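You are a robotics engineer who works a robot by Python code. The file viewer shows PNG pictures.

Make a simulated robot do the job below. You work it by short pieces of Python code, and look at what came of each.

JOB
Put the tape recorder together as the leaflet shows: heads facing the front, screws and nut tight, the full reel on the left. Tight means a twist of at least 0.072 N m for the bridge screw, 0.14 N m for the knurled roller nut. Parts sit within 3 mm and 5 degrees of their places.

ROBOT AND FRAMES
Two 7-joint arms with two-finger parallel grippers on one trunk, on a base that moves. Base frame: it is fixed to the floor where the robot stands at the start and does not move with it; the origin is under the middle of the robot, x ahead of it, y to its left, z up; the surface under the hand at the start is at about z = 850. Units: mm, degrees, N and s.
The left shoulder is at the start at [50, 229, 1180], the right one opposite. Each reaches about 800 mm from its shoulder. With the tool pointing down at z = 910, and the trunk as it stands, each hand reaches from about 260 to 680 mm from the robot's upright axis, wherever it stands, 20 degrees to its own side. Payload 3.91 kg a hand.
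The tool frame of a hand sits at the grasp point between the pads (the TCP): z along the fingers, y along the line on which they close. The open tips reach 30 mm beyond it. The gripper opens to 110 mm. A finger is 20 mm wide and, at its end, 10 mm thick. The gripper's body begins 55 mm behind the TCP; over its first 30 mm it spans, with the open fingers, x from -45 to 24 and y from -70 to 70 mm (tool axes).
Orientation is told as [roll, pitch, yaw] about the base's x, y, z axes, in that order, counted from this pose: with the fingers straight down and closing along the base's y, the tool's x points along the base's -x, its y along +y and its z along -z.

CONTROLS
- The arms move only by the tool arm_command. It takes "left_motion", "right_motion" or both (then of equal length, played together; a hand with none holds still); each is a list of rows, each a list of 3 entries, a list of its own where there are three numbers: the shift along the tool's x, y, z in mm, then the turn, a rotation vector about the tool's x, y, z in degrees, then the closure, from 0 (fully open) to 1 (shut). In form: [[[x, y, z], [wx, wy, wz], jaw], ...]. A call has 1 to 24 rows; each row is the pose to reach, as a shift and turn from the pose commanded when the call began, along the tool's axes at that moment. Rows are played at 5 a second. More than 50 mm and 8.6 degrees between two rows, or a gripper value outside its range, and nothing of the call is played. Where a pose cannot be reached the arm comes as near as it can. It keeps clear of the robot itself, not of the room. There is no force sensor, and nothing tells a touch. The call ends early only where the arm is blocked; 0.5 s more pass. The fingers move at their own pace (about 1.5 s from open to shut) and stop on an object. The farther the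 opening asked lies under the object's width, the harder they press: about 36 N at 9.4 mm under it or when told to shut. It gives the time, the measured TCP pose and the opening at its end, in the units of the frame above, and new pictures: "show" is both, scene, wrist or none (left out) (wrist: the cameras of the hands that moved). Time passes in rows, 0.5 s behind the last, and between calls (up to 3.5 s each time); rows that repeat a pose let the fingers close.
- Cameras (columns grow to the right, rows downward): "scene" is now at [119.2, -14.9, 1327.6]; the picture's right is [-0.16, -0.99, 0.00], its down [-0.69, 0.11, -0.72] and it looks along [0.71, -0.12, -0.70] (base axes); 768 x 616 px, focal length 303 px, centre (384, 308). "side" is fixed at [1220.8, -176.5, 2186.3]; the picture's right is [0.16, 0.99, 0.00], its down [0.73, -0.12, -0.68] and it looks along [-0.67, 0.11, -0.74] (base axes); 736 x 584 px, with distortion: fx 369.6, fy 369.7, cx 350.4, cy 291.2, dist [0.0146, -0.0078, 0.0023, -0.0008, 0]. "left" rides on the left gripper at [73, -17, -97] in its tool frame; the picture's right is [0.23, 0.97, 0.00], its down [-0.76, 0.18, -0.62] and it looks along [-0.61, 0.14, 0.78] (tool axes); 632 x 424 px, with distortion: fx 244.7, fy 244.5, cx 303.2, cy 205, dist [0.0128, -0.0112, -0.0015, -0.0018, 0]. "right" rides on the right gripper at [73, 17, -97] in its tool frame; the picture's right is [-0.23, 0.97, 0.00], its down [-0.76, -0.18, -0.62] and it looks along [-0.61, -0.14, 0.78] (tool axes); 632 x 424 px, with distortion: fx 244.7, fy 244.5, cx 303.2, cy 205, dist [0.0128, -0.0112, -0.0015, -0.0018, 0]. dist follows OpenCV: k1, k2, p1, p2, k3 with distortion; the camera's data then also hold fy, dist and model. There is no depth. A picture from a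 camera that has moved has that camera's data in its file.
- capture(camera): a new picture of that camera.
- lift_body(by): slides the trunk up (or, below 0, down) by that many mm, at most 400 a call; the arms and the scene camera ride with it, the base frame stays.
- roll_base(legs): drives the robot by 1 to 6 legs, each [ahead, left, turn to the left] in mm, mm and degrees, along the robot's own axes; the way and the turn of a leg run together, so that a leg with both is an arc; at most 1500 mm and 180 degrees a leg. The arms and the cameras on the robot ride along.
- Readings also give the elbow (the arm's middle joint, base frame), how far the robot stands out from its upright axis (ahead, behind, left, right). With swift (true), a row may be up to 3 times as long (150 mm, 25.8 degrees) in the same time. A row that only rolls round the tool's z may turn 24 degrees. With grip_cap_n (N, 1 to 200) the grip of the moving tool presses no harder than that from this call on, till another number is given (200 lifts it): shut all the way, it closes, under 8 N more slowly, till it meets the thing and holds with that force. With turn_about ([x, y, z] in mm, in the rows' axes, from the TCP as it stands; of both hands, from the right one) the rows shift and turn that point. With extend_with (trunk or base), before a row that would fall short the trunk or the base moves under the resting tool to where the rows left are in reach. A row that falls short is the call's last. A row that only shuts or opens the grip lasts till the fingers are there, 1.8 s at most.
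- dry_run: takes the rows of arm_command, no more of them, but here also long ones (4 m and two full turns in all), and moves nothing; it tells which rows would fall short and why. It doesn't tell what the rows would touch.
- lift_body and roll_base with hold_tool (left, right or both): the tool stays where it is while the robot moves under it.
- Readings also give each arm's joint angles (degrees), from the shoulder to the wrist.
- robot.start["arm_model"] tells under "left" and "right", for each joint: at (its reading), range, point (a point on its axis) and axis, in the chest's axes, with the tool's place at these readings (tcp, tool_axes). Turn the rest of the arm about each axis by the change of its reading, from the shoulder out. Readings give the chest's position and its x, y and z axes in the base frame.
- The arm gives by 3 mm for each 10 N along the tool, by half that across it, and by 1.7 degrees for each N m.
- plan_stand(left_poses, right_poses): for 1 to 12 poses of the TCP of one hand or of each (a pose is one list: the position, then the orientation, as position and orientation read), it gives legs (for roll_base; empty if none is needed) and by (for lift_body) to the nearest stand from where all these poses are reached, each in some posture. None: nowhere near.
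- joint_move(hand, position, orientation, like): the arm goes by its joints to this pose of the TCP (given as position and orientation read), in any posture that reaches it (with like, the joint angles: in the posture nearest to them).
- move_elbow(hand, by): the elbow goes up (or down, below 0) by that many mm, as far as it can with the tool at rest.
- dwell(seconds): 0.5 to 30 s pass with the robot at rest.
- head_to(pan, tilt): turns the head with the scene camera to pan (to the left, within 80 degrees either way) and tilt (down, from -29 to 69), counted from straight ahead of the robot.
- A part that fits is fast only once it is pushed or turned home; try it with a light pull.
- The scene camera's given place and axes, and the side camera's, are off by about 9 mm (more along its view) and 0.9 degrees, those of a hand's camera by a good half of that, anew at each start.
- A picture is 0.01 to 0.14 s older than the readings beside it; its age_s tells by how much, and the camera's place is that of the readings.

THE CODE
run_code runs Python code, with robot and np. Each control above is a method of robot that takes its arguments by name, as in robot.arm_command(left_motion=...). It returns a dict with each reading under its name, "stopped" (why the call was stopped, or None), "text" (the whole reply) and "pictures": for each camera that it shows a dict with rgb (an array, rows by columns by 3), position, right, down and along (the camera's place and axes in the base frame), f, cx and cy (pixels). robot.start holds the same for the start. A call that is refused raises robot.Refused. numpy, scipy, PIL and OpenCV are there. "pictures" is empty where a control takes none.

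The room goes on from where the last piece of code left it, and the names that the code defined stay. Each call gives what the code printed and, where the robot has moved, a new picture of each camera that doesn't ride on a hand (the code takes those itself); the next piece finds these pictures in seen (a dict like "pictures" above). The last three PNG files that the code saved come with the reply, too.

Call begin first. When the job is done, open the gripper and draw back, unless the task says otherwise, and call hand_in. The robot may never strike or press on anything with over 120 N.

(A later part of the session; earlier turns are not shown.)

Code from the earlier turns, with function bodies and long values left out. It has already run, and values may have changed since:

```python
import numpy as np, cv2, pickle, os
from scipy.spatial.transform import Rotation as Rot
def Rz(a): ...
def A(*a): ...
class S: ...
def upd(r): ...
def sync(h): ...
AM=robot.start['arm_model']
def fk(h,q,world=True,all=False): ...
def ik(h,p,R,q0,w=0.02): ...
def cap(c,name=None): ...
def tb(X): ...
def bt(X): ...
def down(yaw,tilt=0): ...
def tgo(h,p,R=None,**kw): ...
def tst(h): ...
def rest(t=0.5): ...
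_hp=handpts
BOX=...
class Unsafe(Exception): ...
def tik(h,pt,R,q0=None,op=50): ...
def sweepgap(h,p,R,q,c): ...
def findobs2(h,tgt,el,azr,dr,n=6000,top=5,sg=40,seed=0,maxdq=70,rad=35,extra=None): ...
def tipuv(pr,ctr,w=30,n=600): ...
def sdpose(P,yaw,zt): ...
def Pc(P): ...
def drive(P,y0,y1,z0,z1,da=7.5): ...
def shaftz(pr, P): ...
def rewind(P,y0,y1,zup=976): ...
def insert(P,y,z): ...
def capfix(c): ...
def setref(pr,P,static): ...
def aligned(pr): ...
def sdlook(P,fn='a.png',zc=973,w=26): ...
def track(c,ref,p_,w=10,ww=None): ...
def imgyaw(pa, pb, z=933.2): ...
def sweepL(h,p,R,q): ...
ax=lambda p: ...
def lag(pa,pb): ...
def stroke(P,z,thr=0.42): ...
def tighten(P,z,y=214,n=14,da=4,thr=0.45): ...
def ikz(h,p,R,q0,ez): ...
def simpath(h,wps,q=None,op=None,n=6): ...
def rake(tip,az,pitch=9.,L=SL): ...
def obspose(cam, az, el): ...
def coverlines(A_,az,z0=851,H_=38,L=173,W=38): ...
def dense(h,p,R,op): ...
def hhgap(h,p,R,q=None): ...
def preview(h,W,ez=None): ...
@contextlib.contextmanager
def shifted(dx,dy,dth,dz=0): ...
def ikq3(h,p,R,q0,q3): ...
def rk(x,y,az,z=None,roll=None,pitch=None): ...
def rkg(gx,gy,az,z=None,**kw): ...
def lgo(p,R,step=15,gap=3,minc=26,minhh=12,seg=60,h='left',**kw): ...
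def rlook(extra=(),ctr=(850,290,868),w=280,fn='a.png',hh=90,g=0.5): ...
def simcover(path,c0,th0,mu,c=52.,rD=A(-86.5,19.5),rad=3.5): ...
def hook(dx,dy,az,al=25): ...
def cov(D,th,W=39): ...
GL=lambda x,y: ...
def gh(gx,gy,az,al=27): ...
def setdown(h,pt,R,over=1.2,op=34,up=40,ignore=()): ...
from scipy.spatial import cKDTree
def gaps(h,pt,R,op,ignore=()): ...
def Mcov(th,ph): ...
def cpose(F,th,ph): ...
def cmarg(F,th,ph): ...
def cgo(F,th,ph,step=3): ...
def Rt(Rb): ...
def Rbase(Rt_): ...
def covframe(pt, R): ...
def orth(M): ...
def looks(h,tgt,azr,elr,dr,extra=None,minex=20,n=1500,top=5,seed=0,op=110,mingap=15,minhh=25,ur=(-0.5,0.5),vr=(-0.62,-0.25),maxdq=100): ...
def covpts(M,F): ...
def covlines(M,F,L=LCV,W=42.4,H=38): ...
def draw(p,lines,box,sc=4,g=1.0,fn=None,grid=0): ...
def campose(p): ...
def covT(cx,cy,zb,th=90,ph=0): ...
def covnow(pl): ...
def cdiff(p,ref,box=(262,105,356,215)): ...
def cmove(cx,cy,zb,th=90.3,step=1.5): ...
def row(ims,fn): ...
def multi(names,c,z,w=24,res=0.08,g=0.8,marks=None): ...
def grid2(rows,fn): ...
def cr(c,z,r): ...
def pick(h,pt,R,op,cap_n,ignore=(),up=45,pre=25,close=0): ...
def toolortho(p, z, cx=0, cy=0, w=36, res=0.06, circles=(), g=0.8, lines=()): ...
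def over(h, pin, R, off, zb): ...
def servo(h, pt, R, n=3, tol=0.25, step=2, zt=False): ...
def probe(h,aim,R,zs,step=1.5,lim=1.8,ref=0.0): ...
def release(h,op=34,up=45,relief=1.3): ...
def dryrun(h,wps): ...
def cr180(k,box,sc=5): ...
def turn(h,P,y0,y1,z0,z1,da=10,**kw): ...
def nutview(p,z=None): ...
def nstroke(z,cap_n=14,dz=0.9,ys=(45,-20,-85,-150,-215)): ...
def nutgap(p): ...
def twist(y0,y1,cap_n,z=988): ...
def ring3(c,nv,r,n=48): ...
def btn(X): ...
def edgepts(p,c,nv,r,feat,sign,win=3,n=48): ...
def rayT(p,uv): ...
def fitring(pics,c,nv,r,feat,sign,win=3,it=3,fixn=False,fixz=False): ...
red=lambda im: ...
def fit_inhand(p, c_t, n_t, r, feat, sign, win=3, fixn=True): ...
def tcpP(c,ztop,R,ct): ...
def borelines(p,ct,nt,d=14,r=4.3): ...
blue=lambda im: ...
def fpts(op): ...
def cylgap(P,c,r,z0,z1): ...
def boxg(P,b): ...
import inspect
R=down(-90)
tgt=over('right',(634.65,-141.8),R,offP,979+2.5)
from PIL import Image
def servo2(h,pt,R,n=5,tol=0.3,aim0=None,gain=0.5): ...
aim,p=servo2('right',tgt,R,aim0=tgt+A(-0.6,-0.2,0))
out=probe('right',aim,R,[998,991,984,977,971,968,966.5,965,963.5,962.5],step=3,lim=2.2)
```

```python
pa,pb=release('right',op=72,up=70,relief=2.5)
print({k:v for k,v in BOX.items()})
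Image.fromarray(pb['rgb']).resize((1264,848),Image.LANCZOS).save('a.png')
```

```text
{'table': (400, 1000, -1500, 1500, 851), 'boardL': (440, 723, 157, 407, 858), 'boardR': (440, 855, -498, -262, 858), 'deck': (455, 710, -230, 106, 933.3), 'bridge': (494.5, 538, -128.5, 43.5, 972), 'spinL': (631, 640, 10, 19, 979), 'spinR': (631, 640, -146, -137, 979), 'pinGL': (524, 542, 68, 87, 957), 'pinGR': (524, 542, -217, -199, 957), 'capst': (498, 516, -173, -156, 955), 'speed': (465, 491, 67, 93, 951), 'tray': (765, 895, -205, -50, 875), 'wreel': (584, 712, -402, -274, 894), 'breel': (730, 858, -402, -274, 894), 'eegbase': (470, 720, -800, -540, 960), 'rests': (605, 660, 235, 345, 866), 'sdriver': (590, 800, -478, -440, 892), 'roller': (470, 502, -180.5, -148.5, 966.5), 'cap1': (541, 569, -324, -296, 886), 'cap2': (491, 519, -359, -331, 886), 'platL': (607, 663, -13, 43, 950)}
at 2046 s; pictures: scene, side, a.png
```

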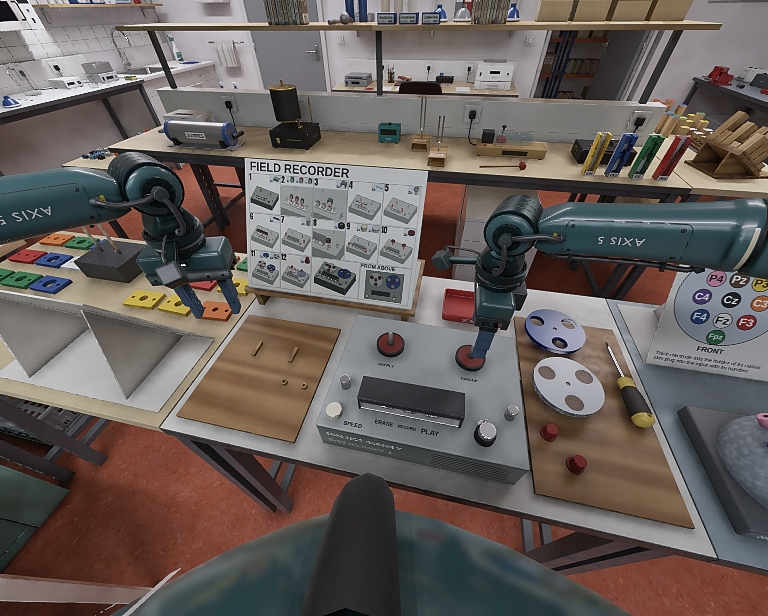

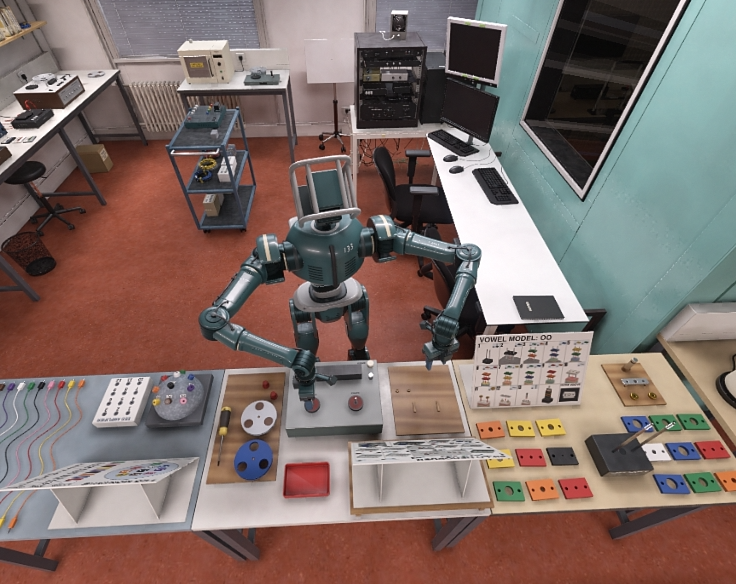

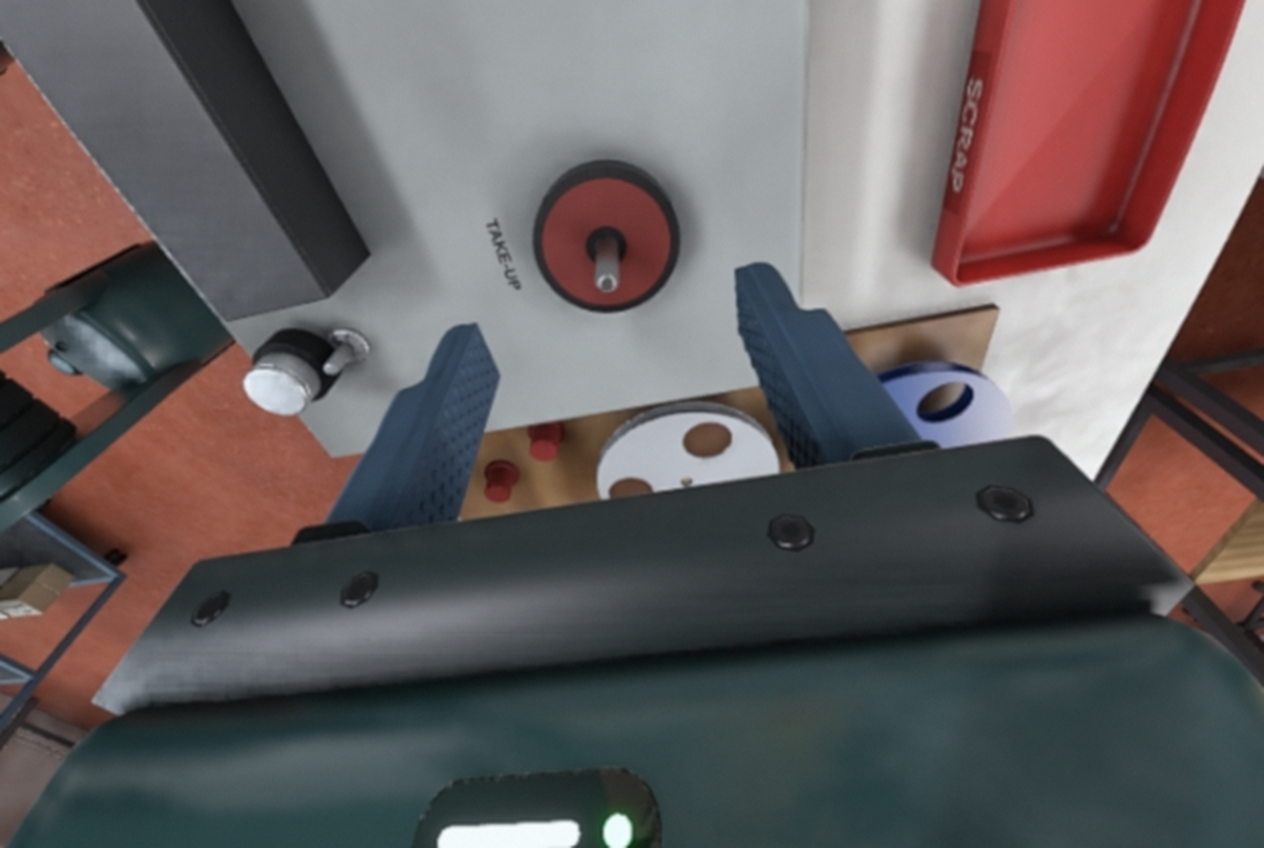

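```python
BOX['platR']=(607,663,-170,-114,950)
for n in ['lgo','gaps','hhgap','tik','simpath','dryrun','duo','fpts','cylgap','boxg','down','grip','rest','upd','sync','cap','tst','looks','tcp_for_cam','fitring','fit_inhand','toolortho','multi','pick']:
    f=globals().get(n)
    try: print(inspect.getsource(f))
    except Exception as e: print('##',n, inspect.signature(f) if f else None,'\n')
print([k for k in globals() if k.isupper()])
```

```text
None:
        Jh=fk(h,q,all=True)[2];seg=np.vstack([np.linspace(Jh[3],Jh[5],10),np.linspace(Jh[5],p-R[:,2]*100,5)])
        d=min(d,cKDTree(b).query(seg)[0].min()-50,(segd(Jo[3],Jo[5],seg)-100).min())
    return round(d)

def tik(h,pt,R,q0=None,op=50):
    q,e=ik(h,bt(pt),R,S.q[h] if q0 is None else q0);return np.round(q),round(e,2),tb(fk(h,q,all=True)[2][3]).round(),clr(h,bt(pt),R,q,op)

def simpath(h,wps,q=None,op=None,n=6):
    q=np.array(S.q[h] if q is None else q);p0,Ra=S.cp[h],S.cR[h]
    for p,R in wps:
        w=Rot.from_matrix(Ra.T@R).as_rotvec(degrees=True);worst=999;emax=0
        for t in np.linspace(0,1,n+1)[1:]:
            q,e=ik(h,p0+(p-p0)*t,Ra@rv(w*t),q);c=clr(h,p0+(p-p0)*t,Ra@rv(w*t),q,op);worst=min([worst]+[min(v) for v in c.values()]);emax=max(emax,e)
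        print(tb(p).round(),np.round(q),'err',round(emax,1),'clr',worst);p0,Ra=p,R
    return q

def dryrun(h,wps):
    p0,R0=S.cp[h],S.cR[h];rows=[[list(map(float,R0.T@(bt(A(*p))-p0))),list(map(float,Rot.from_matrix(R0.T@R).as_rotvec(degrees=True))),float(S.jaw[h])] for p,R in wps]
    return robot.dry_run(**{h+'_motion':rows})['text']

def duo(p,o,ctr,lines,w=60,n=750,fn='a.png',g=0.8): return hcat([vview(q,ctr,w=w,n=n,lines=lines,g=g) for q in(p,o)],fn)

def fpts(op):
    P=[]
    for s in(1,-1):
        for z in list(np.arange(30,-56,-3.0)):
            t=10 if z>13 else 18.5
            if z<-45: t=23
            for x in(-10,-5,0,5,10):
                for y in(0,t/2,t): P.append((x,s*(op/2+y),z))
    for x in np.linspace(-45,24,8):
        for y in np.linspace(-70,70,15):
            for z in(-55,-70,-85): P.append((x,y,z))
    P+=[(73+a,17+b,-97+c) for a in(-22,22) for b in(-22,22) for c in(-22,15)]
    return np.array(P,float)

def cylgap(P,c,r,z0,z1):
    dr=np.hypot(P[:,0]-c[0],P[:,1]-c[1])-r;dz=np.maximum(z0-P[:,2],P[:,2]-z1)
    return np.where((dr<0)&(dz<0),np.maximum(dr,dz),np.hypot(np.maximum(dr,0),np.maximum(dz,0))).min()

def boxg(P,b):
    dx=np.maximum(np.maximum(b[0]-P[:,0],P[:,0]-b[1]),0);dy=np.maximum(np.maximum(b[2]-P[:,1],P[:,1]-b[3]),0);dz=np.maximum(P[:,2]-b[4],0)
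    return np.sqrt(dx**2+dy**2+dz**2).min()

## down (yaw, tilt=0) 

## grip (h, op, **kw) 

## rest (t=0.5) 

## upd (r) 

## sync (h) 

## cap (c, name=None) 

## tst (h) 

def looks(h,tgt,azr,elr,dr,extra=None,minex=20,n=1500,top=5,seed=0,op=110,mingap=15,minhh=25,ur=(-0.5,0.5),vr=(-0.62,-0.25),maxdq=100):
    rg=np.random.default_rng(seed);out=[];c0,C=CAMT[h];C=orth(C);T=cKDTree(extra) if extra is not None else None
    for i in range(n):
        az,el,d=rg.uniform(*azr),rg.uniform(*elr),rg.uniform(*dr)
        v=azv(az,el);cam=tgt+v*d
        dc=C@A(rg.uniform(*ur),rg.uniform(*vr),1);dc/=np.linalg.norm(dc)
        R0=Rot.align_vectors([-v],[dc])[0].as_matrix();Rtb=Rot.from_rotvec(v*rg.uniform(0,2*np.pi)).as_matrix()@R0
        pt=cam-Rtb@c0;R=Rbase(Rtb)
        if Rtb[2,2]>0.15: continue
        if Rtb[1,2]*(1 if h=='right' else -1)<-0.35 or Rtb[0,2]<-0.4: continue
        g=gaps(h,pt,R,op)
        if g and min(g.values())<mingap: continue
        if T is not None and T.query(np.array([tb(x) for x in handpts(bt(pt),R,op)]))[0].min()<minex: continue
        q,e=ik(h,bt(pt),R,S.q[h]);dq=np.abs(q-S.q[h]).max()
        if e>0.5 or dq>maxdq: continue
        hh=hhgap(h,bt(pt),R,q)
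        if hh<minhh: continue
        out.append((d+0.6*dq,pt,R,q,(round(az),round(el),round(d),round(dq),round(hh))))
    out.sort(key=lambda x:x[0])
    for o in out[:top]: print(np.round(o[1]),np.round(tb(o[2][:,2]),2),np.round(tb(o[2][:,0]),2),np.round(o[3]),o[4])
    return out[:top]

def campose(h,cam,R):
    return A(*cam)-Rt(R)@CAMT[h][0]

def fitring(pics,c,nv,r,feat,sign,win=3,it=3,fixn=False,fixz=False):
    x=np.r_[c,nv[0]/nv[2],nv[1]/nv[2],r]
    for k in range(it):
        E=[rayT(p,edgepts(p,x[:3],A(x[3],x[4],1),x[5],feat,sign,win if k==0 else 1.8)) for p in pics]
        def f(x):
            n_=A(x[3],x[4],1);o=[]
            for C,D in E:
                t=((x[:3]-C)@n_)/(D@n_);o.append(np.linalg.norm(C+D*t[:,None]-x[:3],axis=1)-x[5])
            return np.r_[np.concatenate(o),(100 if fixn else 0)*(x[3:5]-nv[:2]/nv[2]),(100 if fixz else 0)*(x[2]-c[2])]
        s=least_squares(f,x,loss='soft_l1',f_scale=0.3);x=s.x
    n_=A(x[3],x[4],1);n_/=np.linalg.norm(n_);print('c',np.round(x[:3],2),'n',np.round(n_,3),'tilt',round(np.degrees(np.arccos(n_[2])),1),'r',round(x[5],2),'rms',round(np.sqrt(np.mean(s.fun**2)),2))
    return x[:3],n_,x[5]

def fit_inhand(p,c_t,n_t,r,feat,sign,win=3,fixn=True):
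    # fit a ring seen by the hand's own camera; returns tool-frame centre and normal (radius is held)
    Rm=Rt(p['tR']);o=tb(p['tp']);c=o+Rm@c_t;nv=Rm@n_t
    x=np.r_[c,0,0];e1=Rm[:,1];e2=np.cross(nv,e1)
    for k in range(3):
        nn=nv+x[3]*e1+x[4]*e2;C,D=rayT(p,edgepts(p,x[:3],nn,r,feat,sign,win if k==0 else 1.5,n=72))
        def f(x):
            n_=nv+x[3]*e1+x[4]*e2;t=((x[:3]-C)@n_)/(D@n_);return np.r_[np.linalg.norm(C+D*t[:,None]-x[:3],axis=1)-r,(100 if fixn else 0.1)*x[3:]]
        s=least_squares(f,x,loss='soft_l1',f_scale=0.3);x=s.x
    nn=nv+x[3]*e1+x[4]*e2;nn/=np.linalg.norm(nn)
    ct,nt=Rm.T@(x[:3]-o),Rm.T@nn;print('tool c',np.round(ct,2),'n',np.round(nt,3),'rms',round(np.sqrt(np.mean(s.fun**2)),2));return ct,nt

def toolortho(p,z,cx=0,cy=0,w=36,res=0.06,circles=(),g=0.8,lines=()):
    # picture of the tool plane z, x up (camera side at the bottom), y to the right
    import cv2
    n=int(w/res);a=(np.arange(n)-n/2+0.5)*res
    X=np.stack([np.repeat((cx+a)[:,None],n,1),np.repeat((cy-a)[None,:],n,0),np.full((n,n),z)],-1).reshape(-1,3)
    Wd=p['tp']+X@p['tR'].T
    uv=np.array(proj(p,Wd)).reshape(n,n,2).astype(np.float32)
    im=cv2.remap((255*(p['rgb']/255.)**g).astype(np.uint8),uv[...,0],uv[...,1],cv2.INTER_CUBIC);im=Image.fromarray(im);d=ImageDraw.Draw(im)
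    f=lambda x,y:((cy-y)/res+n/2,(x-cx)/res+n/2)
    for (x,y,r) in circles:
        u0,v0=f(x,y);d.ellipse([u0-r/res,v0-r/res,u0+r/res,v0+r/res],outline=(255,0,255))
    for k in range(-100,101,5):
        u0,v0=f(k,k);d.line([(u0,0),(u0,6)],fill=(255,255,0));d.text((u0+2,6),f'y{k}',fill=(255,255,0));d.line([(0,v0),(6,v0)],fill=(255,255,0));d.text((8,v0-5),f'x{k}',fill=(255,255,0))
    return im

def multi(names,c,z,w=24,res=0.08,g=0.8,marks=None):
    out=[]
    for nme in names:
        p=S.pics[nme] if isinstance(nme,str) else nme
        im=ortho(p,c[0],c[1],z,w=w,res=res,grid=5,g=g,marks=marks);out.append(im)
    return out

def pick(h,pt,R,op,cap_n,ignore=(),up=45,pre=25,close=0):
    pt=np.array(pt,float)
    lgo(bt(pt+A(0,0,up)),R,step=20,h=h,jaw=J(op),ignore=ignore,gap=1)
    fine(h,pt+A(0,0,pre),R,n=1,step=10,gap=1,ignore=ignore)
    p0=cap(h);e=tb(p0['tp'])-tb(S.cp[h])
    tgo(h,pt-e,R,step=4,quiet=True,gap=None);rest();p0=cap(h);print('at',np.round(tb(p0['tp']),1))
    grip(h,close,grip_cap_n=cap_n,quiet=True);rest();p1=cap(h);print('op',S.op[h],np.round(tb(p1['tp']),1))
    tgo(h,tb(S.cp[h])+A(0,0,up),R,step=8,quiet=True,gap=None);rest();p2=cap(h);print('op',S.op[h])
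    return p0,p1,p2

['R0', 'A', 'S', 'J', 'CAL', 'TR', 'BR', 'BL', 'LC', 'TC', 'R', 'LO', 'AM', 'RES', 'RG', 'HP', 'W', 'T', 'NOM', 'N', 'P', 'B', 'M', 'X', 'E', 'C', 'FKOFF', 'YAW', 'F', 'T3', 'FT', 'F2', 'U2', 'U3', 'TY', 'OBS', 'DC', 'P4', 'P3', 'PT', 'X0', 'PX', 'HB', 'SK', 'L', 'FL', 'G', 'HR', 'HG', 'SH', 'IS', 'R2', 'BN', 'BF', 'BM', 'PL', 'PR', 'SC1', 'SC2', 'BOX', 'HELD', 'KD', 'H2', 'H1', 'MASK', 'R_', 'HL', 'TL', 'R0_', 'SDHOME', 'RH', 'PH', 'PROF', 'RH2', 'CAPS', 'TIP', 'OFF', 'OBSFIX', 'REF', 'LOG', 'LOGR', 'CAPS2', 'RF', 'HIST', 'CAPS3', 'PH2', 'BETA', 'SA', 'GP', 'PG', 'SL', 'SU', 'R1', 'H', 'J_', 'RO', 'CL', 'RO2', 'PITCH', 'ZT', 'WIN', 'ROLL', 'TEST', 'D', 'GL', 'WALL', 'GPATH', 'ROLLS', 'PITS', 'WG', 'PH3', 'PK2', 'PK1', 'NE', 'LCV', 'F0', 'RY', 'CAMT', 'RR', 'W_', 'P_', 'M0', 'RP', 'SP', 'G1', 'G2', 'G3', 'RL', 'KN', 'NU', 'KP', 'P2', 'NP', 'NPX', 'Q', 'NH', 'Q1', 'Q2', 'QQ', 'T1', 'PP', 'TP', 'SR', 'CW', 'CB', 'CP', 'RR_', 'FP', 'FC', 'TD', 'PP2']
at 2046 s; pictures: none, as the robot has not moved
```

```python
for i,n in enumerate(['re0','re1','re2']):
    p=S.pics[n];print(n,np.round(tb(p['tp']),1),np.round(Rt(p['tR']),2))
    Image.fromarray(p['rgb']).resize((1264,848),Image.LANCZOS).save('abc'[i]+'.png')
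print(_hp(np.zeros(3),np.eye(3),60).round(0).tolist())
```

```text
re0 [ 600.3 -345.1  985.8] [[ 0.98  0.    0.17]
 [ 0.   -1.   -0.  ]
 [ 0.17  0.   -0.98]]
re1 [ 679.1 -344.6  986.1] [[ 0.98  0.    0.17]
 [ 0.   -1.   -0.  ]
 [ 0.17  0.   -0.98]]
re2 [ 744.3 -344.4  985.3] [[ 0.98  0.    0.17]
 [ 0.   -1.   -0.  ]
 [ 0.17  0.   -0.98]]
## _hp (p, R, op=110) 

## go (h, p=None, R=None, jaw=None, step=40, astep=8.0, quiet=False, gap=5, ignore=(), **kw) 

## segd (a, b, P) 

[[-10.0, -40.0, 30.0], [-10.0, -48.0, 0.0], [-10.0, -50.0, -50.0], [-10.0, 40.0, 30.0], [-10.0, 48.0, 0.0], [-10.0, 50.0, -50.0], [10.0, -40.0, 30.0], [10.0, -48.0, 0.0], [10.0, -50.0, -50.0], [10.0, 40.0, 30.0], [10.0, 48.0, 0.0], [10.0, 50.0, -50.0], [-45.0, -72.0, -55.0], [-45.0, -72.0, -100.0], [-45.0, -36.0, -55.0], [-45.0, -36.0, -100.0], [-45.0, 0.0, -55.0], [-45.0, 0.0, -100.0], [-45.0, 36.0, -55.0], [-45.0, 36.0, -100.0], [-45.0, 72.0, -55.0], [-45.0, 72.0, -100.0], [-10.0, -72.0, -55.0], [-10.0, -72.0, -100.0], [-10.0, -36.0, -55.0], [-10.0, -36.0, -100.0], [-10.0, 0.0, -55.0], [-10.0, 0.0, -100.0], [-10.0, 36.0, -55.0], [-10.0, 36.0, -100.0], [-10.0, 72.0, -55.0], [-10.0, 72.0, -100.0], [24.0, -72.0, -55.0], [24.0, -72.0, -100.0], [24.0, -36.0, -55.0], [24.0, -36.0, -100.0], [24.0, 0.0, -55.0], [24.0, 0.0, -100.0], [24.0, 36.0, -55.0], [24.0, 36.0, -100.0], [24.0, 72.0, -55.0], [24.0, 72.0, -100.0], [89.0, -42.0, -82.0], [106.0, -42.0, -104.0], [55.0, -42.0, -105.0], [89.0, 0.0, -82.0], [106.0, 0.0, -104.0], [55.0, 0.0, -105.0], [89.0, 42.0, -82.0], [106.0, 42.0, -104.0], [55.0, 42.0, -105.0]]
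at 2046 s; pictures: a.png, b.png, c.png
```

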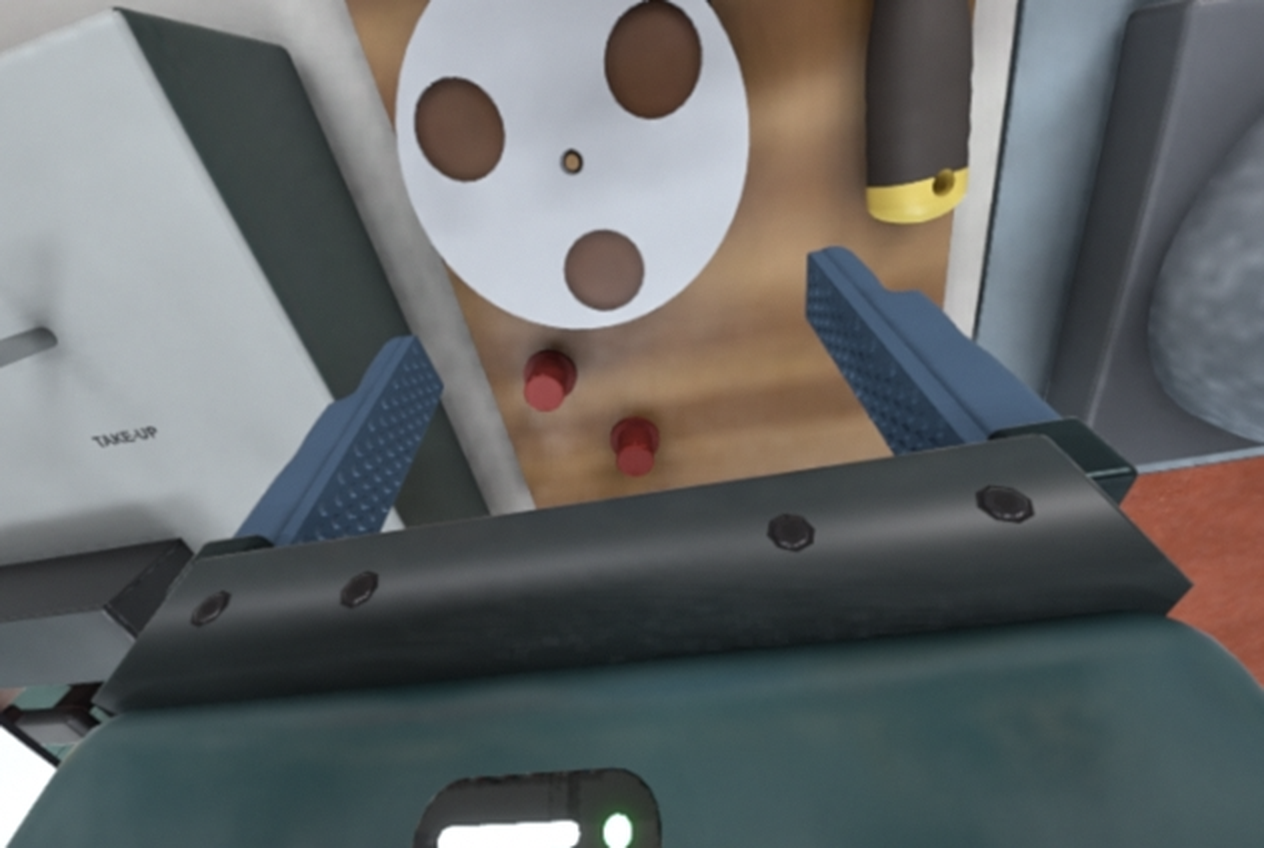

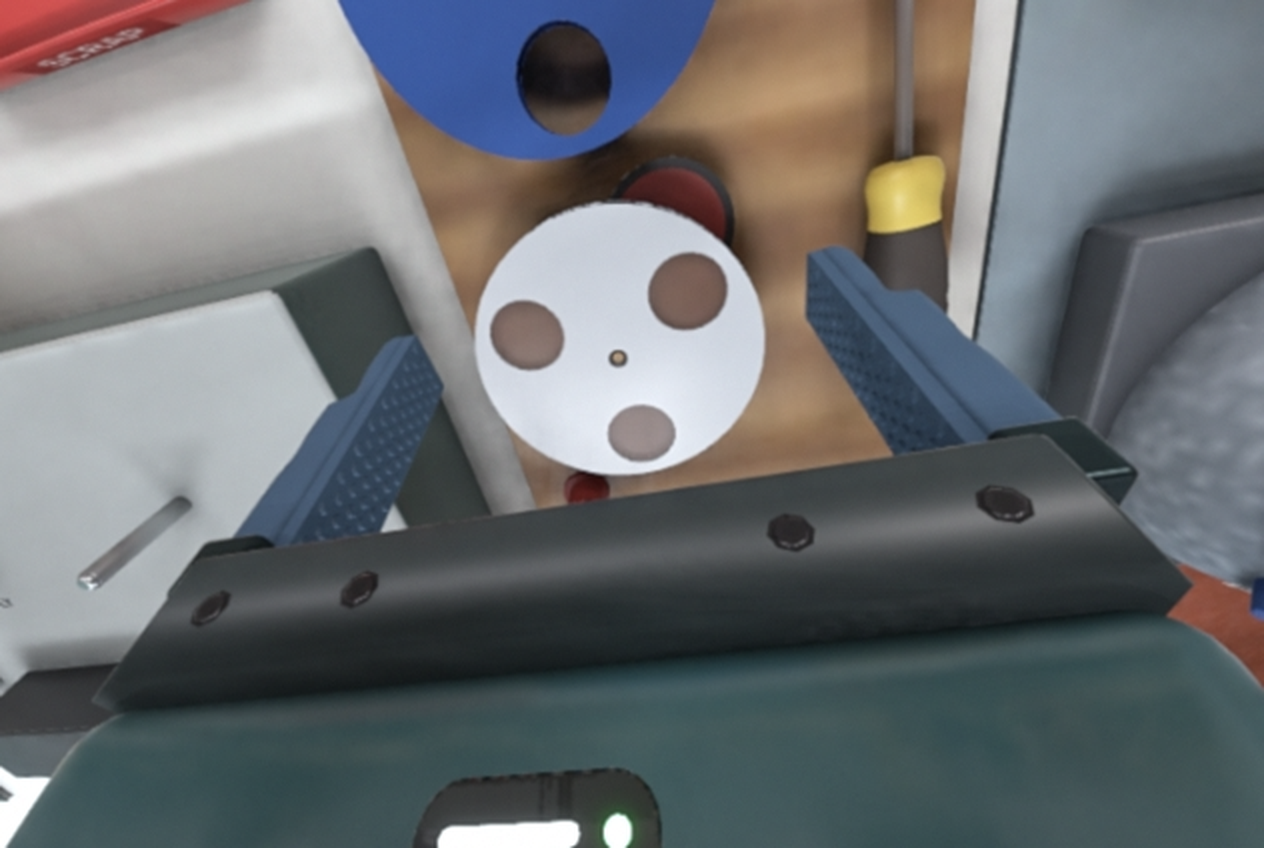

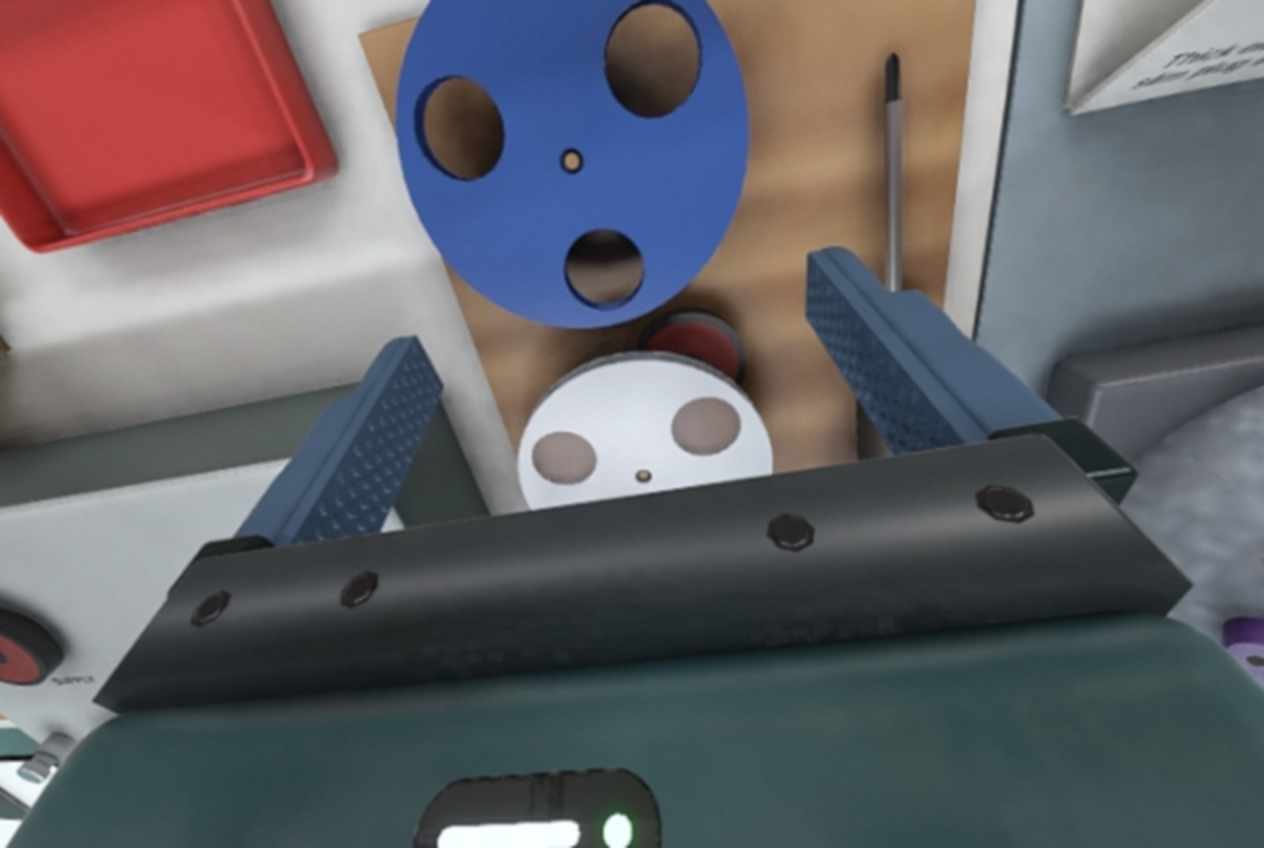

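```python
RRIM=63.35
def clamp_pose(c,zc,az,th,op,sq=0.0):
    # hand stands at azimuth az from the reel's centre c, camera side toward the centre, leaning outward by th; inner tip corners on the rim at height zc; sq>0 = pressed in
    u=A(np.cos(np.radians(az)),np.sin(np.radians(az)),0);t=np.radians(th)
    z=-u*np.sin(t)+A(0,0,-np.cos(t));x=-u*np.cos(t)+A(0,0,np.sin(t));y=np.cross(z,x)
    Rm=np.c_[x,y,z];d=np.sqrt(RRIM**2-(op/2)**2)-sq
    corner=A(c[0],c[1],zc)+u*d
    return corner-Rm@A(10,0,30),Rbase(Rm)
def pair_gap(pL,RL,pR,RR,op,qL=None,qR=None):
    a=dense('left',bt(pL),RL,op);b=dense('right',bt(pR),RR,op);return round(cKDTree(b).query(a)[0].min(),1)
print(AM.keys() if hasattr(AM,'keys') else '')
print([ (j['range']) for j in robot.start['arm_model']['left']['joints']] if 'joints' in robot.start['arm_model']['left'] else robot.start['arm_model']['left'])
for a in (90,105,75):
  for nm,c,zc in (('src',(647.3,-338.9),886.5),('srcup',(647.3,-338.9),1005),('dstup',(635.4,14.5),1005),('dst',(635.4,14.5),952)):
    pL,RL=clamp_pose(c,zc,a,20,54);pR,RR_=clamp_pose(c,zc,a-180,26,54)
    print(a,nm,'L',np.round(pL),tik('left',pL,RL)[:3],gaps('left',pL,RL,54))
    print('      R',np.round(pR),tik('right',pR,RR_)[:3],gaps('right',pR,RR_,54),'hh',pair_gap(pL,RL,pR,RR_,54))
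```

```text
dict_keys(['left', 'right'])
{'at': [98.5, 26.94, -76.25, 77.36, -86.19, 108.77, -128.03], 'range': [[-66.0, 170.0], [-23.0, 147.0], [-147.0, 147.0], [2.0, 144.0], [-164.0, 164.0], [-115.0, 115.0], [-172.0, 172.0]], 'point': [[50.0, 164.6, 0.0], [50.0, 229.0, 0.0], [132.0, 271.1, 12.3], [331.3, 352.1, 46.8], [402.8, 293.2, 79.0], [521.8, 141.0, 144.6], [521.8, 141.0, 89.6]], 'axis': [[0.0, -1.0, 0.0], [-0.1478, 0.0, 0.989], [-0.8817, -0.4531, -0.1317], [0.2501, -0.2119, -0.9447], [-0.5833, 0.7458, -0.3217], [0.7877, 0.6161, -0.0001], [0.0001, 0.0, 1.0]], 'slides': [False, False, False, False, False, False, False], 'tcp': [521.8, 141.0, -45.4], 'tool_axes': [[-1.0, 0.0, 0.0001], [0.0, 1.0, 0.0], [-0.0001, 0.0, -1.0]]}
90 src L [ 647. -262.  911.] (array([  64.,  -23.,  -90.,   40., -101.,   57.,  -41.]), np.float64(57.25), array([ 412.,   74., 1163.])) {'boardR': 21.7, 'deck': 12.6, 'wreel': 0.0}
      R [ 647. -418.  909.] (array([ 66.,  73., -98.,  76., -58.,  55., -91.]), np.float64(0.02), array([ 397., -553., 1239.])) {'boardR': 19.7, 'wreel': 0.0, 'sdriver': 16.9} hh 42.9
90 srcup L [ 647. -262. 1030.] (array([ 79., -23., -90.,  46., -89.,  65., -36.]), np.float64(41.74), array([ 434.,   79., 1232.])) {}
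      R [ 647. -418. 1028.] (array([  86.,   82., -101.,   87.,  -63.,   68.,  -80.]), np.float64(0.01), array([ 366., -574., 1277.])) {} hh 42.9
90 dstup L [ 635.   91. 1030.] (array([  87.,   25., -100.,   77.,  -73.,   66.,  -56.]), np.float64(0.01), array([ 396.,  328., 1269.])) {}
      R [ 635.  -65. 1028.] (array([ 83.,  41., -96.,  98., -87.,  56., -23.]), np.float64(0.0), array([ 519., -420., 1253.])) {} hh 42.9
90 dst L [635.  91. 977.] (array([  81.,   23., -101.,   73.,  -76.,   63.,  -58.]), np.float64(0.01), array([ 397.,  321., 1238.])) {'deck': 11.9}
      R [635. -65. 975.] (array([ 78.,  39., -99.,  94., -90.,  50., -25.]), np.float64(0.0), array([ 518., -412., 1229.])) {'deck': 9.9} hh 42.9
105 src L [ 627. -265.  911.] (array([  62.,  -23.,  -90.,   44., -110.,   57.,  -20.]), np.float64(41.34), array([ 408.,   73., 1155.])) {'boardR': 21.7, 'deck': 5.0, 'pinGR': 7.2, 'wreel': 0.0, 'platR': 24.8}
      R [ 668. -416.  909.] (array([  64.,   66.,  -92.,   65.,  -60.,   66., -106.]), np.float64(0.02), array([ 426., -529., 1221.])) {'boardR': 19.7, 'wreel': 0.0, 'breel': 19.7, 'sdriver': 9.3} hh 42.9
105 srcup L [ 627. -265. 1030.] (array([ 78., -23., -90.,  51., -97.,  64., -14.]), np.float64(27.38), array([ 434.,   79., 1228.])) {}
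      R [ 668. -416. 1028.] (array([ 82.,  74., -96.,  77., -62.,  78., -96.]), np.float64(0.01), array([ 403., -553., 1270.])) {} hh 42.9
105 dstup L [ 615.   89. 1030.] (array([  88.,   30., -101.,   88.,  -81.,   61.,  -33.]), np.float64(0.01), array([ 381.,  349., 1271.])) {}
      R [ 656.  -62. 1028.] (array([ 81.,  36., -92.,  86., -78.,  63., -48.]), np.float64(0.01), array([ 526., -399., 1243.])) {} hh 42.9
105 dst L [615.  89. 977.] (array([  81.,   28., -101.,   84.,  -85.,   58.,  -34.]), np.float64(0.02), array([ 382.,  343., 1237.])) {'deck': 11.9, 'platL': 23.6}
      R [656. -62. 975.] (array([ 76.,  35., -94.,  83., -80.,  59., -51.]), np.float64(0.01), array([ 524., -391., 1219.])) {'deck': 9.9, 'platL': 24.8} hh 42.9
75 src L [ 667. -265.  911.] (array([ 65., -23., -90.,  37., -95.,  59., -60.]), np.float64(80.53), array([ 415.,   75., 1170.])) {'boardR': 21.7, 'deck': 5.0, 'wreel': 0.0, 'breel': 19.6, 'platR': 16.9}
      R [ 627. -416.  909.] (array([  70.,   79., -106.,   87.,  -62.,   43.,  -74.]), np.float64(0.02), array([ 372., -569., 1255.])) {'boardR': 19.7, 'wreel': 0.0, 'sdriver': 9.3} hh 42.9
75 srcup L [ 667. -265. 1030.] (array([ 79., -23., -90.,  42., -84.,  67., -55.]), np.float64(64.38), array([ 435.,   79., 1235.])) {}
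      R [ 627. -416. 1028.] (array([  90.,   89., -106.,   98.,  -69.,   60.,  -62.]), np.float64(0.01), array([ 331., -587., 1280.])) {} hh 42.9
75 dstup L [ 655.   89. 1030.] (array([ 86.,  18., -98.,  64., -70.,  74., -76.]), np.float64(0.01), array([ 414.,  297., 1261.])) {}
      R [ 615.  -62. 1028.] (array([  83.,   42.,  -98.,  107., -100.,   54.,    4.]), np.float64(0.01), array([ 515., -428., 1255.])) {} hh 42.9
75 dst L [655.  89. 977.] (array([ 80.,  16., -98.,  59., -72.,  71., -79.]), np.float64(0.01), array([ 415.,  287., 1231.])) {'deck': 11.9, 'platL': 24.0}
      R [615. -62. 975.] (array([  77.,   41.,  -99.,  103., -106.,   49.,    4.]), np.float64(0.01), array([ 514., -421., 1227.])) {'deck': 9.9, 'platL': 24.4} hh 42.9
at 2046 s; pictures: none, as the robot has not moved
```

```python
print(S.last['text'][:2500])
B0=A(128,-94.6,0)
def moved(pt,R,dxy,dpsi):
    # pose seen from the present stand that equals pose (pt,R) seen from a stand shifted by dxy (table) and turned by dpsi
    Q_=Rz(-dpsi);p=bt(pt)-B0-bt(A(dxy[0],dxy[1],0));return tb(Q_@p+B0),Q_@R
for dxy,dpsi in (((0,0),-12.5),((0,-60),-12.5),((0,-100),-12.5),((0,-150),-12.5),((0,-150),0),((0,-200),0),((0,0),-20),((0,-50),-20)):
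  print('---',dxy,dpsi)
  for nm,c,zc in (('src',(647.3,-338.9),886.5),('srcup',(647.3,-338.9),1005),('dstup',(635.4,14.5),1005),('dst',(635.4,14.5),952)):
    pL,RL=clamp_pose(c,zc,92,20,54);pR,RR_=clamp_pose(c,zc,-88,26,54)
    a=moved(pL,RL,dxy,dpsi);b=moved(pR,RR_,dxy,dpsi)
    qa,ea=ik('left',bt(a[0]),a[1],S.q['left']);qb,eb=ik('right',bt(b[0]),b[1],S.q['right'])
    print(nm,np.round(qa),round(ea,1),'|',np.round(qb),round(eb,1))
```

```text
clock: 2046.5
left_position: [593.2, 228.9, 1083.2]
left_orientation: [0.3, -0.3, 13.0]
left_opening: 50.0
left_joint angles: [97.5, 51.5, -102.6, 94.1, -86.2, 83.1, -130.5]
left_elbow: [338.4, 386.9, 1307.0]
right_position: [612.1, -220.8, 1032.0]
right_orientation: [-0.1, -0.1, -97.1]
right_opening: 72.0
right_joint angles: [92.2, 39.5, -104.1, 98.4, -90.0, 77.3, -18.8]
right_elbow: [469.3, -475.9, 1288.5]
trunk travel left (down, up): [-506.0, -3.0]
robot x, y, heading: [128.0, -94.7, 5.3]
stands out: [541.0, 295.0, 527.0, 479.0]
chest position: [128.5, -94.9, 1285.7]
chest axes: [[0.9955, 0.0947, 0.0], [-0.0947, 0.9955, 0.0], [0.0, 0.0, 1.0]]
head pan, tilt: [0.0, 45.0]
--- (0, 0) -12.5
src [ 69. -23. -98.  25. -85.  57. -43.] 0.1 | [ 65.  52. -89.  62. -67.  65. -92.] 0.0
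srcup [ 84. -15. -98.  46. -80.  64. -30.] 0.0 | [ 80.  59. -91.  74. -66.  74. -82.] 0.0
dstup [  89.   46. -103.   93.  -77.   62.  -46.] 0.0 | [ 81.  21. -93.  82. -83.  61. -35.] 0.0
dst [  83.   44. -104.   90.  -80.   57.  -47.] 0.0 | [ 76.  20. -95.  78. -85.  56. -38.] 0.0
--- (0, -60) -12.5
src [  71.   -7. -100.   49.  -87.   55.  -35.] 0.0 | [ 67.  49. -91.  69. -70.  61. -82.] 0.0
srcup [ 85.  -2. -98.  62. -82.  62. -26.] 0.0 | [ 80.  56. -91.  81. -69.  71. -73.] 0.0
dstup [  90.   53. -104.   92.  -74.   63.  -55.] 0.0 | [ 81.  11. -93.  75. -84.  61. -32.] 0.0
dst [  84.   51. -105.   88.  -76.   58.  -57.] 0.0 | [ 76.  10. -95.  71. -86.  56. -35.] 0.0
--- (0, -100) -12.5
src [  72.    1. -100.   58.  -89.   55.  -33.] 0.0 | [ 67.  46. -92.  72. -73.  59. -76.] 0.0
srcup [ 86.   6. -99.  70. -82.  62. -26.] 0.0 | [ 80.  52. -92.  84. -71.  68. -67.] 0.0
dstup [  90.   56. -104.   90.  -72.   65.  -61.] 0.0 | [ 81.   4. -93.  68. -84.  61. -31.] 0.0
dst [  84.   54. -105.   86.  -73.   59.  -64.] 0.0 | [ 76.   3. -95.  64. -86.  57. -35.] 0.0
--- (0, -150) -12.5
src [  72.   10. -100.   67.  -90.   54.  -34.] 0.0 | [ 68.  42. -93.  75. -76.  56. -68.] 0.0
srcup [ 86.  14. -99.  78. -82.  62. -28.] 0.0 | [ 81.  48. -92.  86. -73.  66. -60.] 0.0
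dstup [  90.   60. -104.   86.  -70.   68.  -69.] 0.0 | [ 80.  -6. -92.  57. -84.  61. -32.] 0.0
dst [  84.   58. -105.   82.  -70.   62.  -72.] 0.0 | [ 75.  -7. -94.  52. -85.  57. -36.] 0.0
--- (0, -150) 0
src [  71.  -10. -100.   46.  -84.   58.  -48.] 0.0 | [ 68.  62. -99.  88. -74.  48. -65.] 0.0
srcup [ 85.  -5. -98.  60. -78.  65. -39.] 0.0 | [ 84.  69. -98.  99. -72.  61. -57.] 0.0
dstup [  87.   39. -100.   71.  -68.   71.  -74.] 0.0 | [ 82.  14. -94.  76. -87.  57. -20.] 0.0
dst [  81.   37. -100.   67.  -70.   67.  -77.] 0.0 | [ 77.  13. -96.  72. -90.  53. -23.] 0.0
--- (0, -200) 0
src [  72.   -2. -100.   54.  -84.   58.  -49.] 0.0 | [ 69.  56. -99.  89. -78.  47. -57.] 0.0
srcup [ 86.   3. -99.  66. -77.  65. -41.] 0.0 | [ 83.  62. -97. 100. -76.  59. -49.] 0.0
dstup [ 87.  41. -99.  65. -67.  75. -82.] 0.0 | [ 82.   4. -94.  65. -86.  58. -22.] 0.0
dst [ 81.  39. -99.  60. -68.  70. -85.] 0.0 | [ 76.   3. -96.  60. -88.  54. -25.] 0.0
--- (0, 0) -20
src [  72.   -7. -100.   46.  -88.   54.  -29.] 0.0 | [ 67.  38. -87.  51. -70.  70. -95.] 0.0
srcup [ 85.  -2. -98.  60. -83.  62. -21.] 0.0 | [ 79.  45. -88.  65. -68.  78. -84.] 0.0
dstup [  90.   58. -105.  101.  -79.   61.  -42.] 0.0 | [ 80.  10. -92.  72. -81.  63. -41.] 0.0
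dst [  84.   56. -106.   97.  -82.   55.  -44.] 0.0 | [ 75.   8. -94.  68. -83.  59. -45.] 0.0
--- (0, -50) -20
src [ 72.   4. -99.  60. -92.  54. -26.] 0.0 | [ 67.  36. -89.  58. -72.  66. -87.] 0.0
srcup [ 86.   8. -98.  71. -85.  61. -19.] 0.0 | [ 79.  43. -89.  71. -70.  75. -77.] 0.0
dstup [  91.   64. -106.  100.  -76.   62.  -51.] 0.0 | [ 80.   1. -92.  66. -82.  63. -39.] 0.0
dst [  85.   62. -107.   96.  -78.   56.  -53.] 0.0 | [ 75.  -0. -94.  61. -84.  59. -43.] 0.0
at 2046 s; pictures: none, as the robot has not moved
```

```python
r=robot.head_to(pan=-45,tilt=69);upd(r);Image.fromarray(r['pictures']['scene']['rgb']).save('a.png');pz1=r['pictures']['scene']
r=robot.head_to(pan=-80,tilt=69);upd(r);Image.fromarray(r['pictures']['scene']['rgb']).save('b.png');pz2=r['pictures']['scene']
r=robot.head_to(pan=0,tilt=45);upd(r)
```

```text
at 2051 s; pictures: scene, side, a.png, b.png
```

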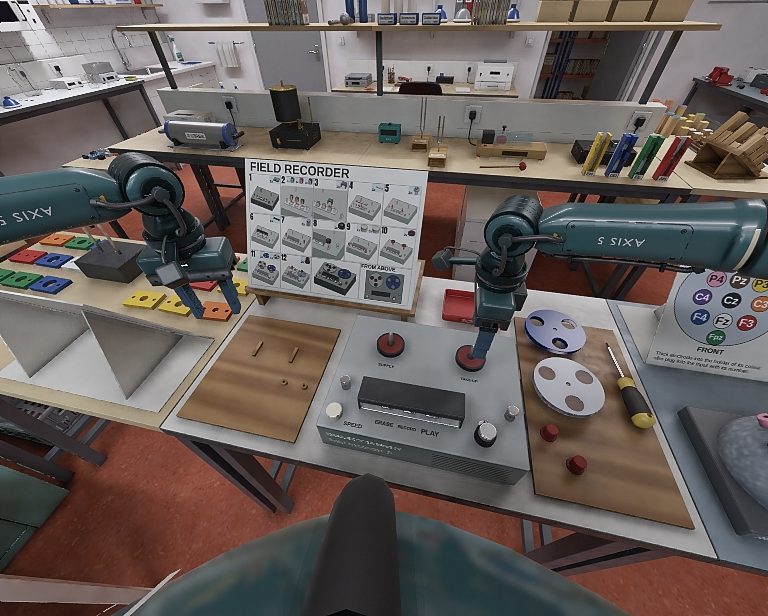

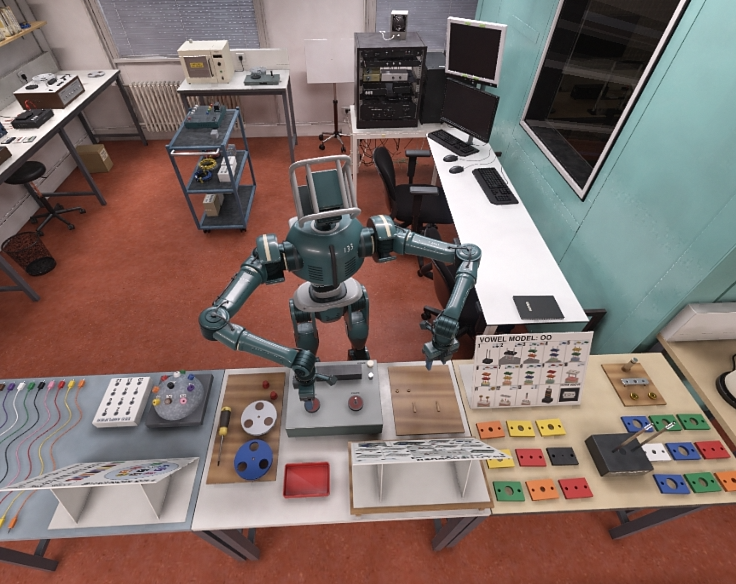

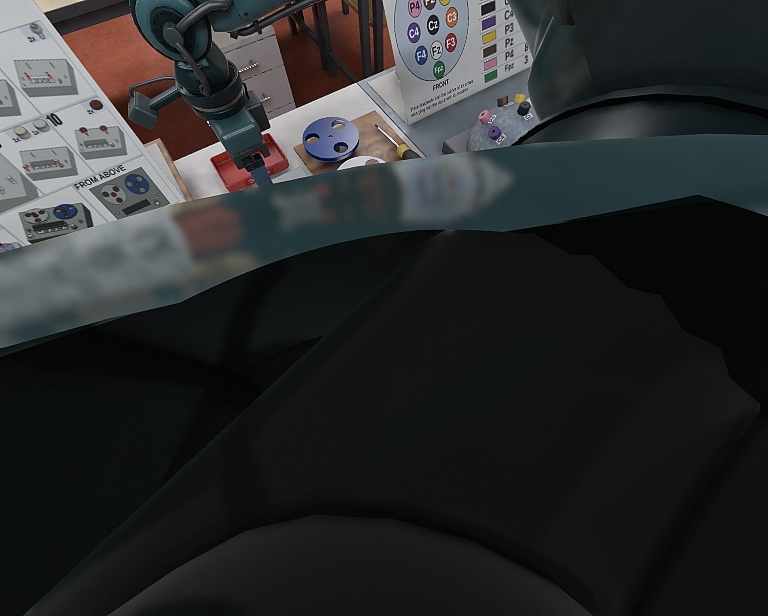

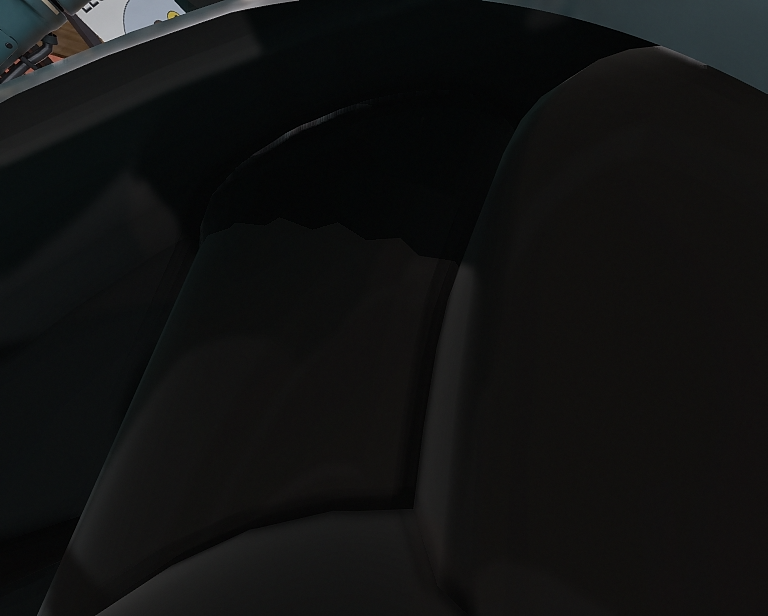

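```python
tgo('right',A(620,-150,1060),down(-90),step=20,quiet=True)
r=robot.roll_base(legs=[[0,0,-12.5],[0,-80,0]]);upd(r);print(r['stopped']);rest()
sync('left');sync('right');tst('left');tst('right')
print([l for l in S.last['text'].split('\n') if l.startswith(('robot x','chest','trunk'))])
```

```text
None
left table p [ 632.27  118.52 1082.8 ] aim [ 632.27  118.52 1082.8 ] yaw 7.6 rp [ 0.3 -0.3] op 50.0 q [  98   52 -103   94  -86   83 -130] elb [ 393.  303. 1310.]
right table p [ 593.28 -333.15 1059.7 ] aim [ 593.28 -333.15 1059.7 ] yaw -102.5 rp [-0.2 -0.1] op 72.0 q [  96   42 -104  103  -88   79  -17] elb [ 431. -578. 1305.]
['trunk travel left (down, up): [-506.0, -3.0]', 'robot x, y, heading: [117.4, -173.2, -7.1]', 'chest position: [118.6, -174.2, 1285.5]', 'chest axes: [[0.9922, -0.1245, 0.0], [0.1245, 0.9922, 0.0], [0.0, 0.0, 1.0]]']
at 2055 s; pictures: scene, side
```

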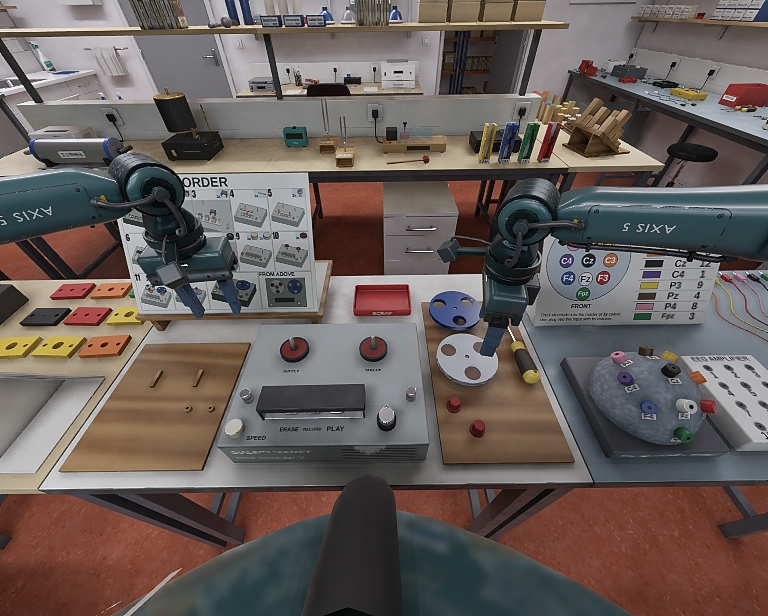

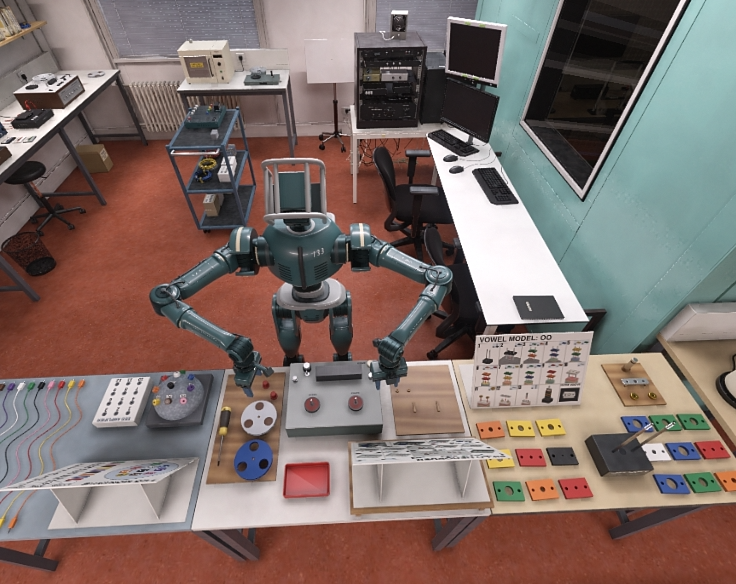

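```python
for h in('left','right'): print(h,np.round(tb(fk(h,S.q[h])[0])-tb(S.p[h]),1))
OPC=54;THL,THR=20,26
def cposes(c,zc,az,sq=0.0,sqR=None):
    pL,RL=clamp_pose(c,zc,az,THL,OPC,sq);pR,RR_=clamp_pose(c,zc,az-180,THR,OPC,sq if sqR is None else sqR);return pL,RL,pR,RR_
def both(pL,RL,pR,RR_,step=10,astep=3,hold=0,**kw):
    T={'left':(bt(pL),RL),'right':(bt(pR),RR_)};n=1;D={}
    for h,(p,R) in T.items():
        d=S.cR[h].T@(p-S.cp[h]);w=Rot.from_matrix(S.cR[h].T@R).as_rotvec(degrees=True);D[h]=(d,w)
        n=max(n,int(np.ceil(np.linalg.norm(d)/step)),int(np.ceil(np.linalg.norm(w)/astep)))
    if n+hold>24: raise Unsafe('too many rows')
    ts=list(np.arange(1,n+1)/n)+[1.0]*hold
    rows={h+'_motion':[[list(map(float,D[h][0]*t)),list(map(float,D[h][1]*t)),float(S.jaw[h])] for t in ts] for h in T}
    r=robot.arm_command(**rows,**kw);upd(r)
    if r['stopped']:
        print('STOPPED',r['stopped']);sync('left');sync('right');raise Unsafe(r['stopped'])
    for h,(p,R) in T.items(): S.cp[h]=p.copy();S.cR[h]=R.copy()
    return r
def errs():
    o=[]
    for h in('left','right'):
        e=tb(S.p[h])-tb(S.cp[h]);w=Rot.from_matrix(Rt(S.R[h])@Rt(S.cR[h]).T).as_rotvec(degrees=True);o.append((e,w))
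    print('eL',np.round(o[0][0],1),np.round(o[0][1],1),'eR',np.round(o[1][0],1),np.round(o[1][1],1),'op',S.op['left'],S.op['right']);return o
SLc=(635.4,14.5)
pL,RL,pR,RR_=cposes(SLc,1040,88.15,sq=-25)
simpath('left',[(bt(pL),RL)]);simpath('right',[(bt(pR),RR_)])
print(dryrun('left',[(pL,RL)])[:300]);print(dryrun('right',[(pR,RR_)])[:300])
```

```text
left [0.1 0.2 0.4]
right [ 0.7 -0.3  0.4]
[ 639.  116. 1065.] [  93.   56. -101.   88.  -70.   72.  -65.] err 0.0 clr 999
[ 632.  -90. 1063.] [ 86.  14. -93.  80. -83.  61. -24.] err 0.0 clr 999
every row is in reach
every row is in reach
at 2055 s; pictures: scene, side
```

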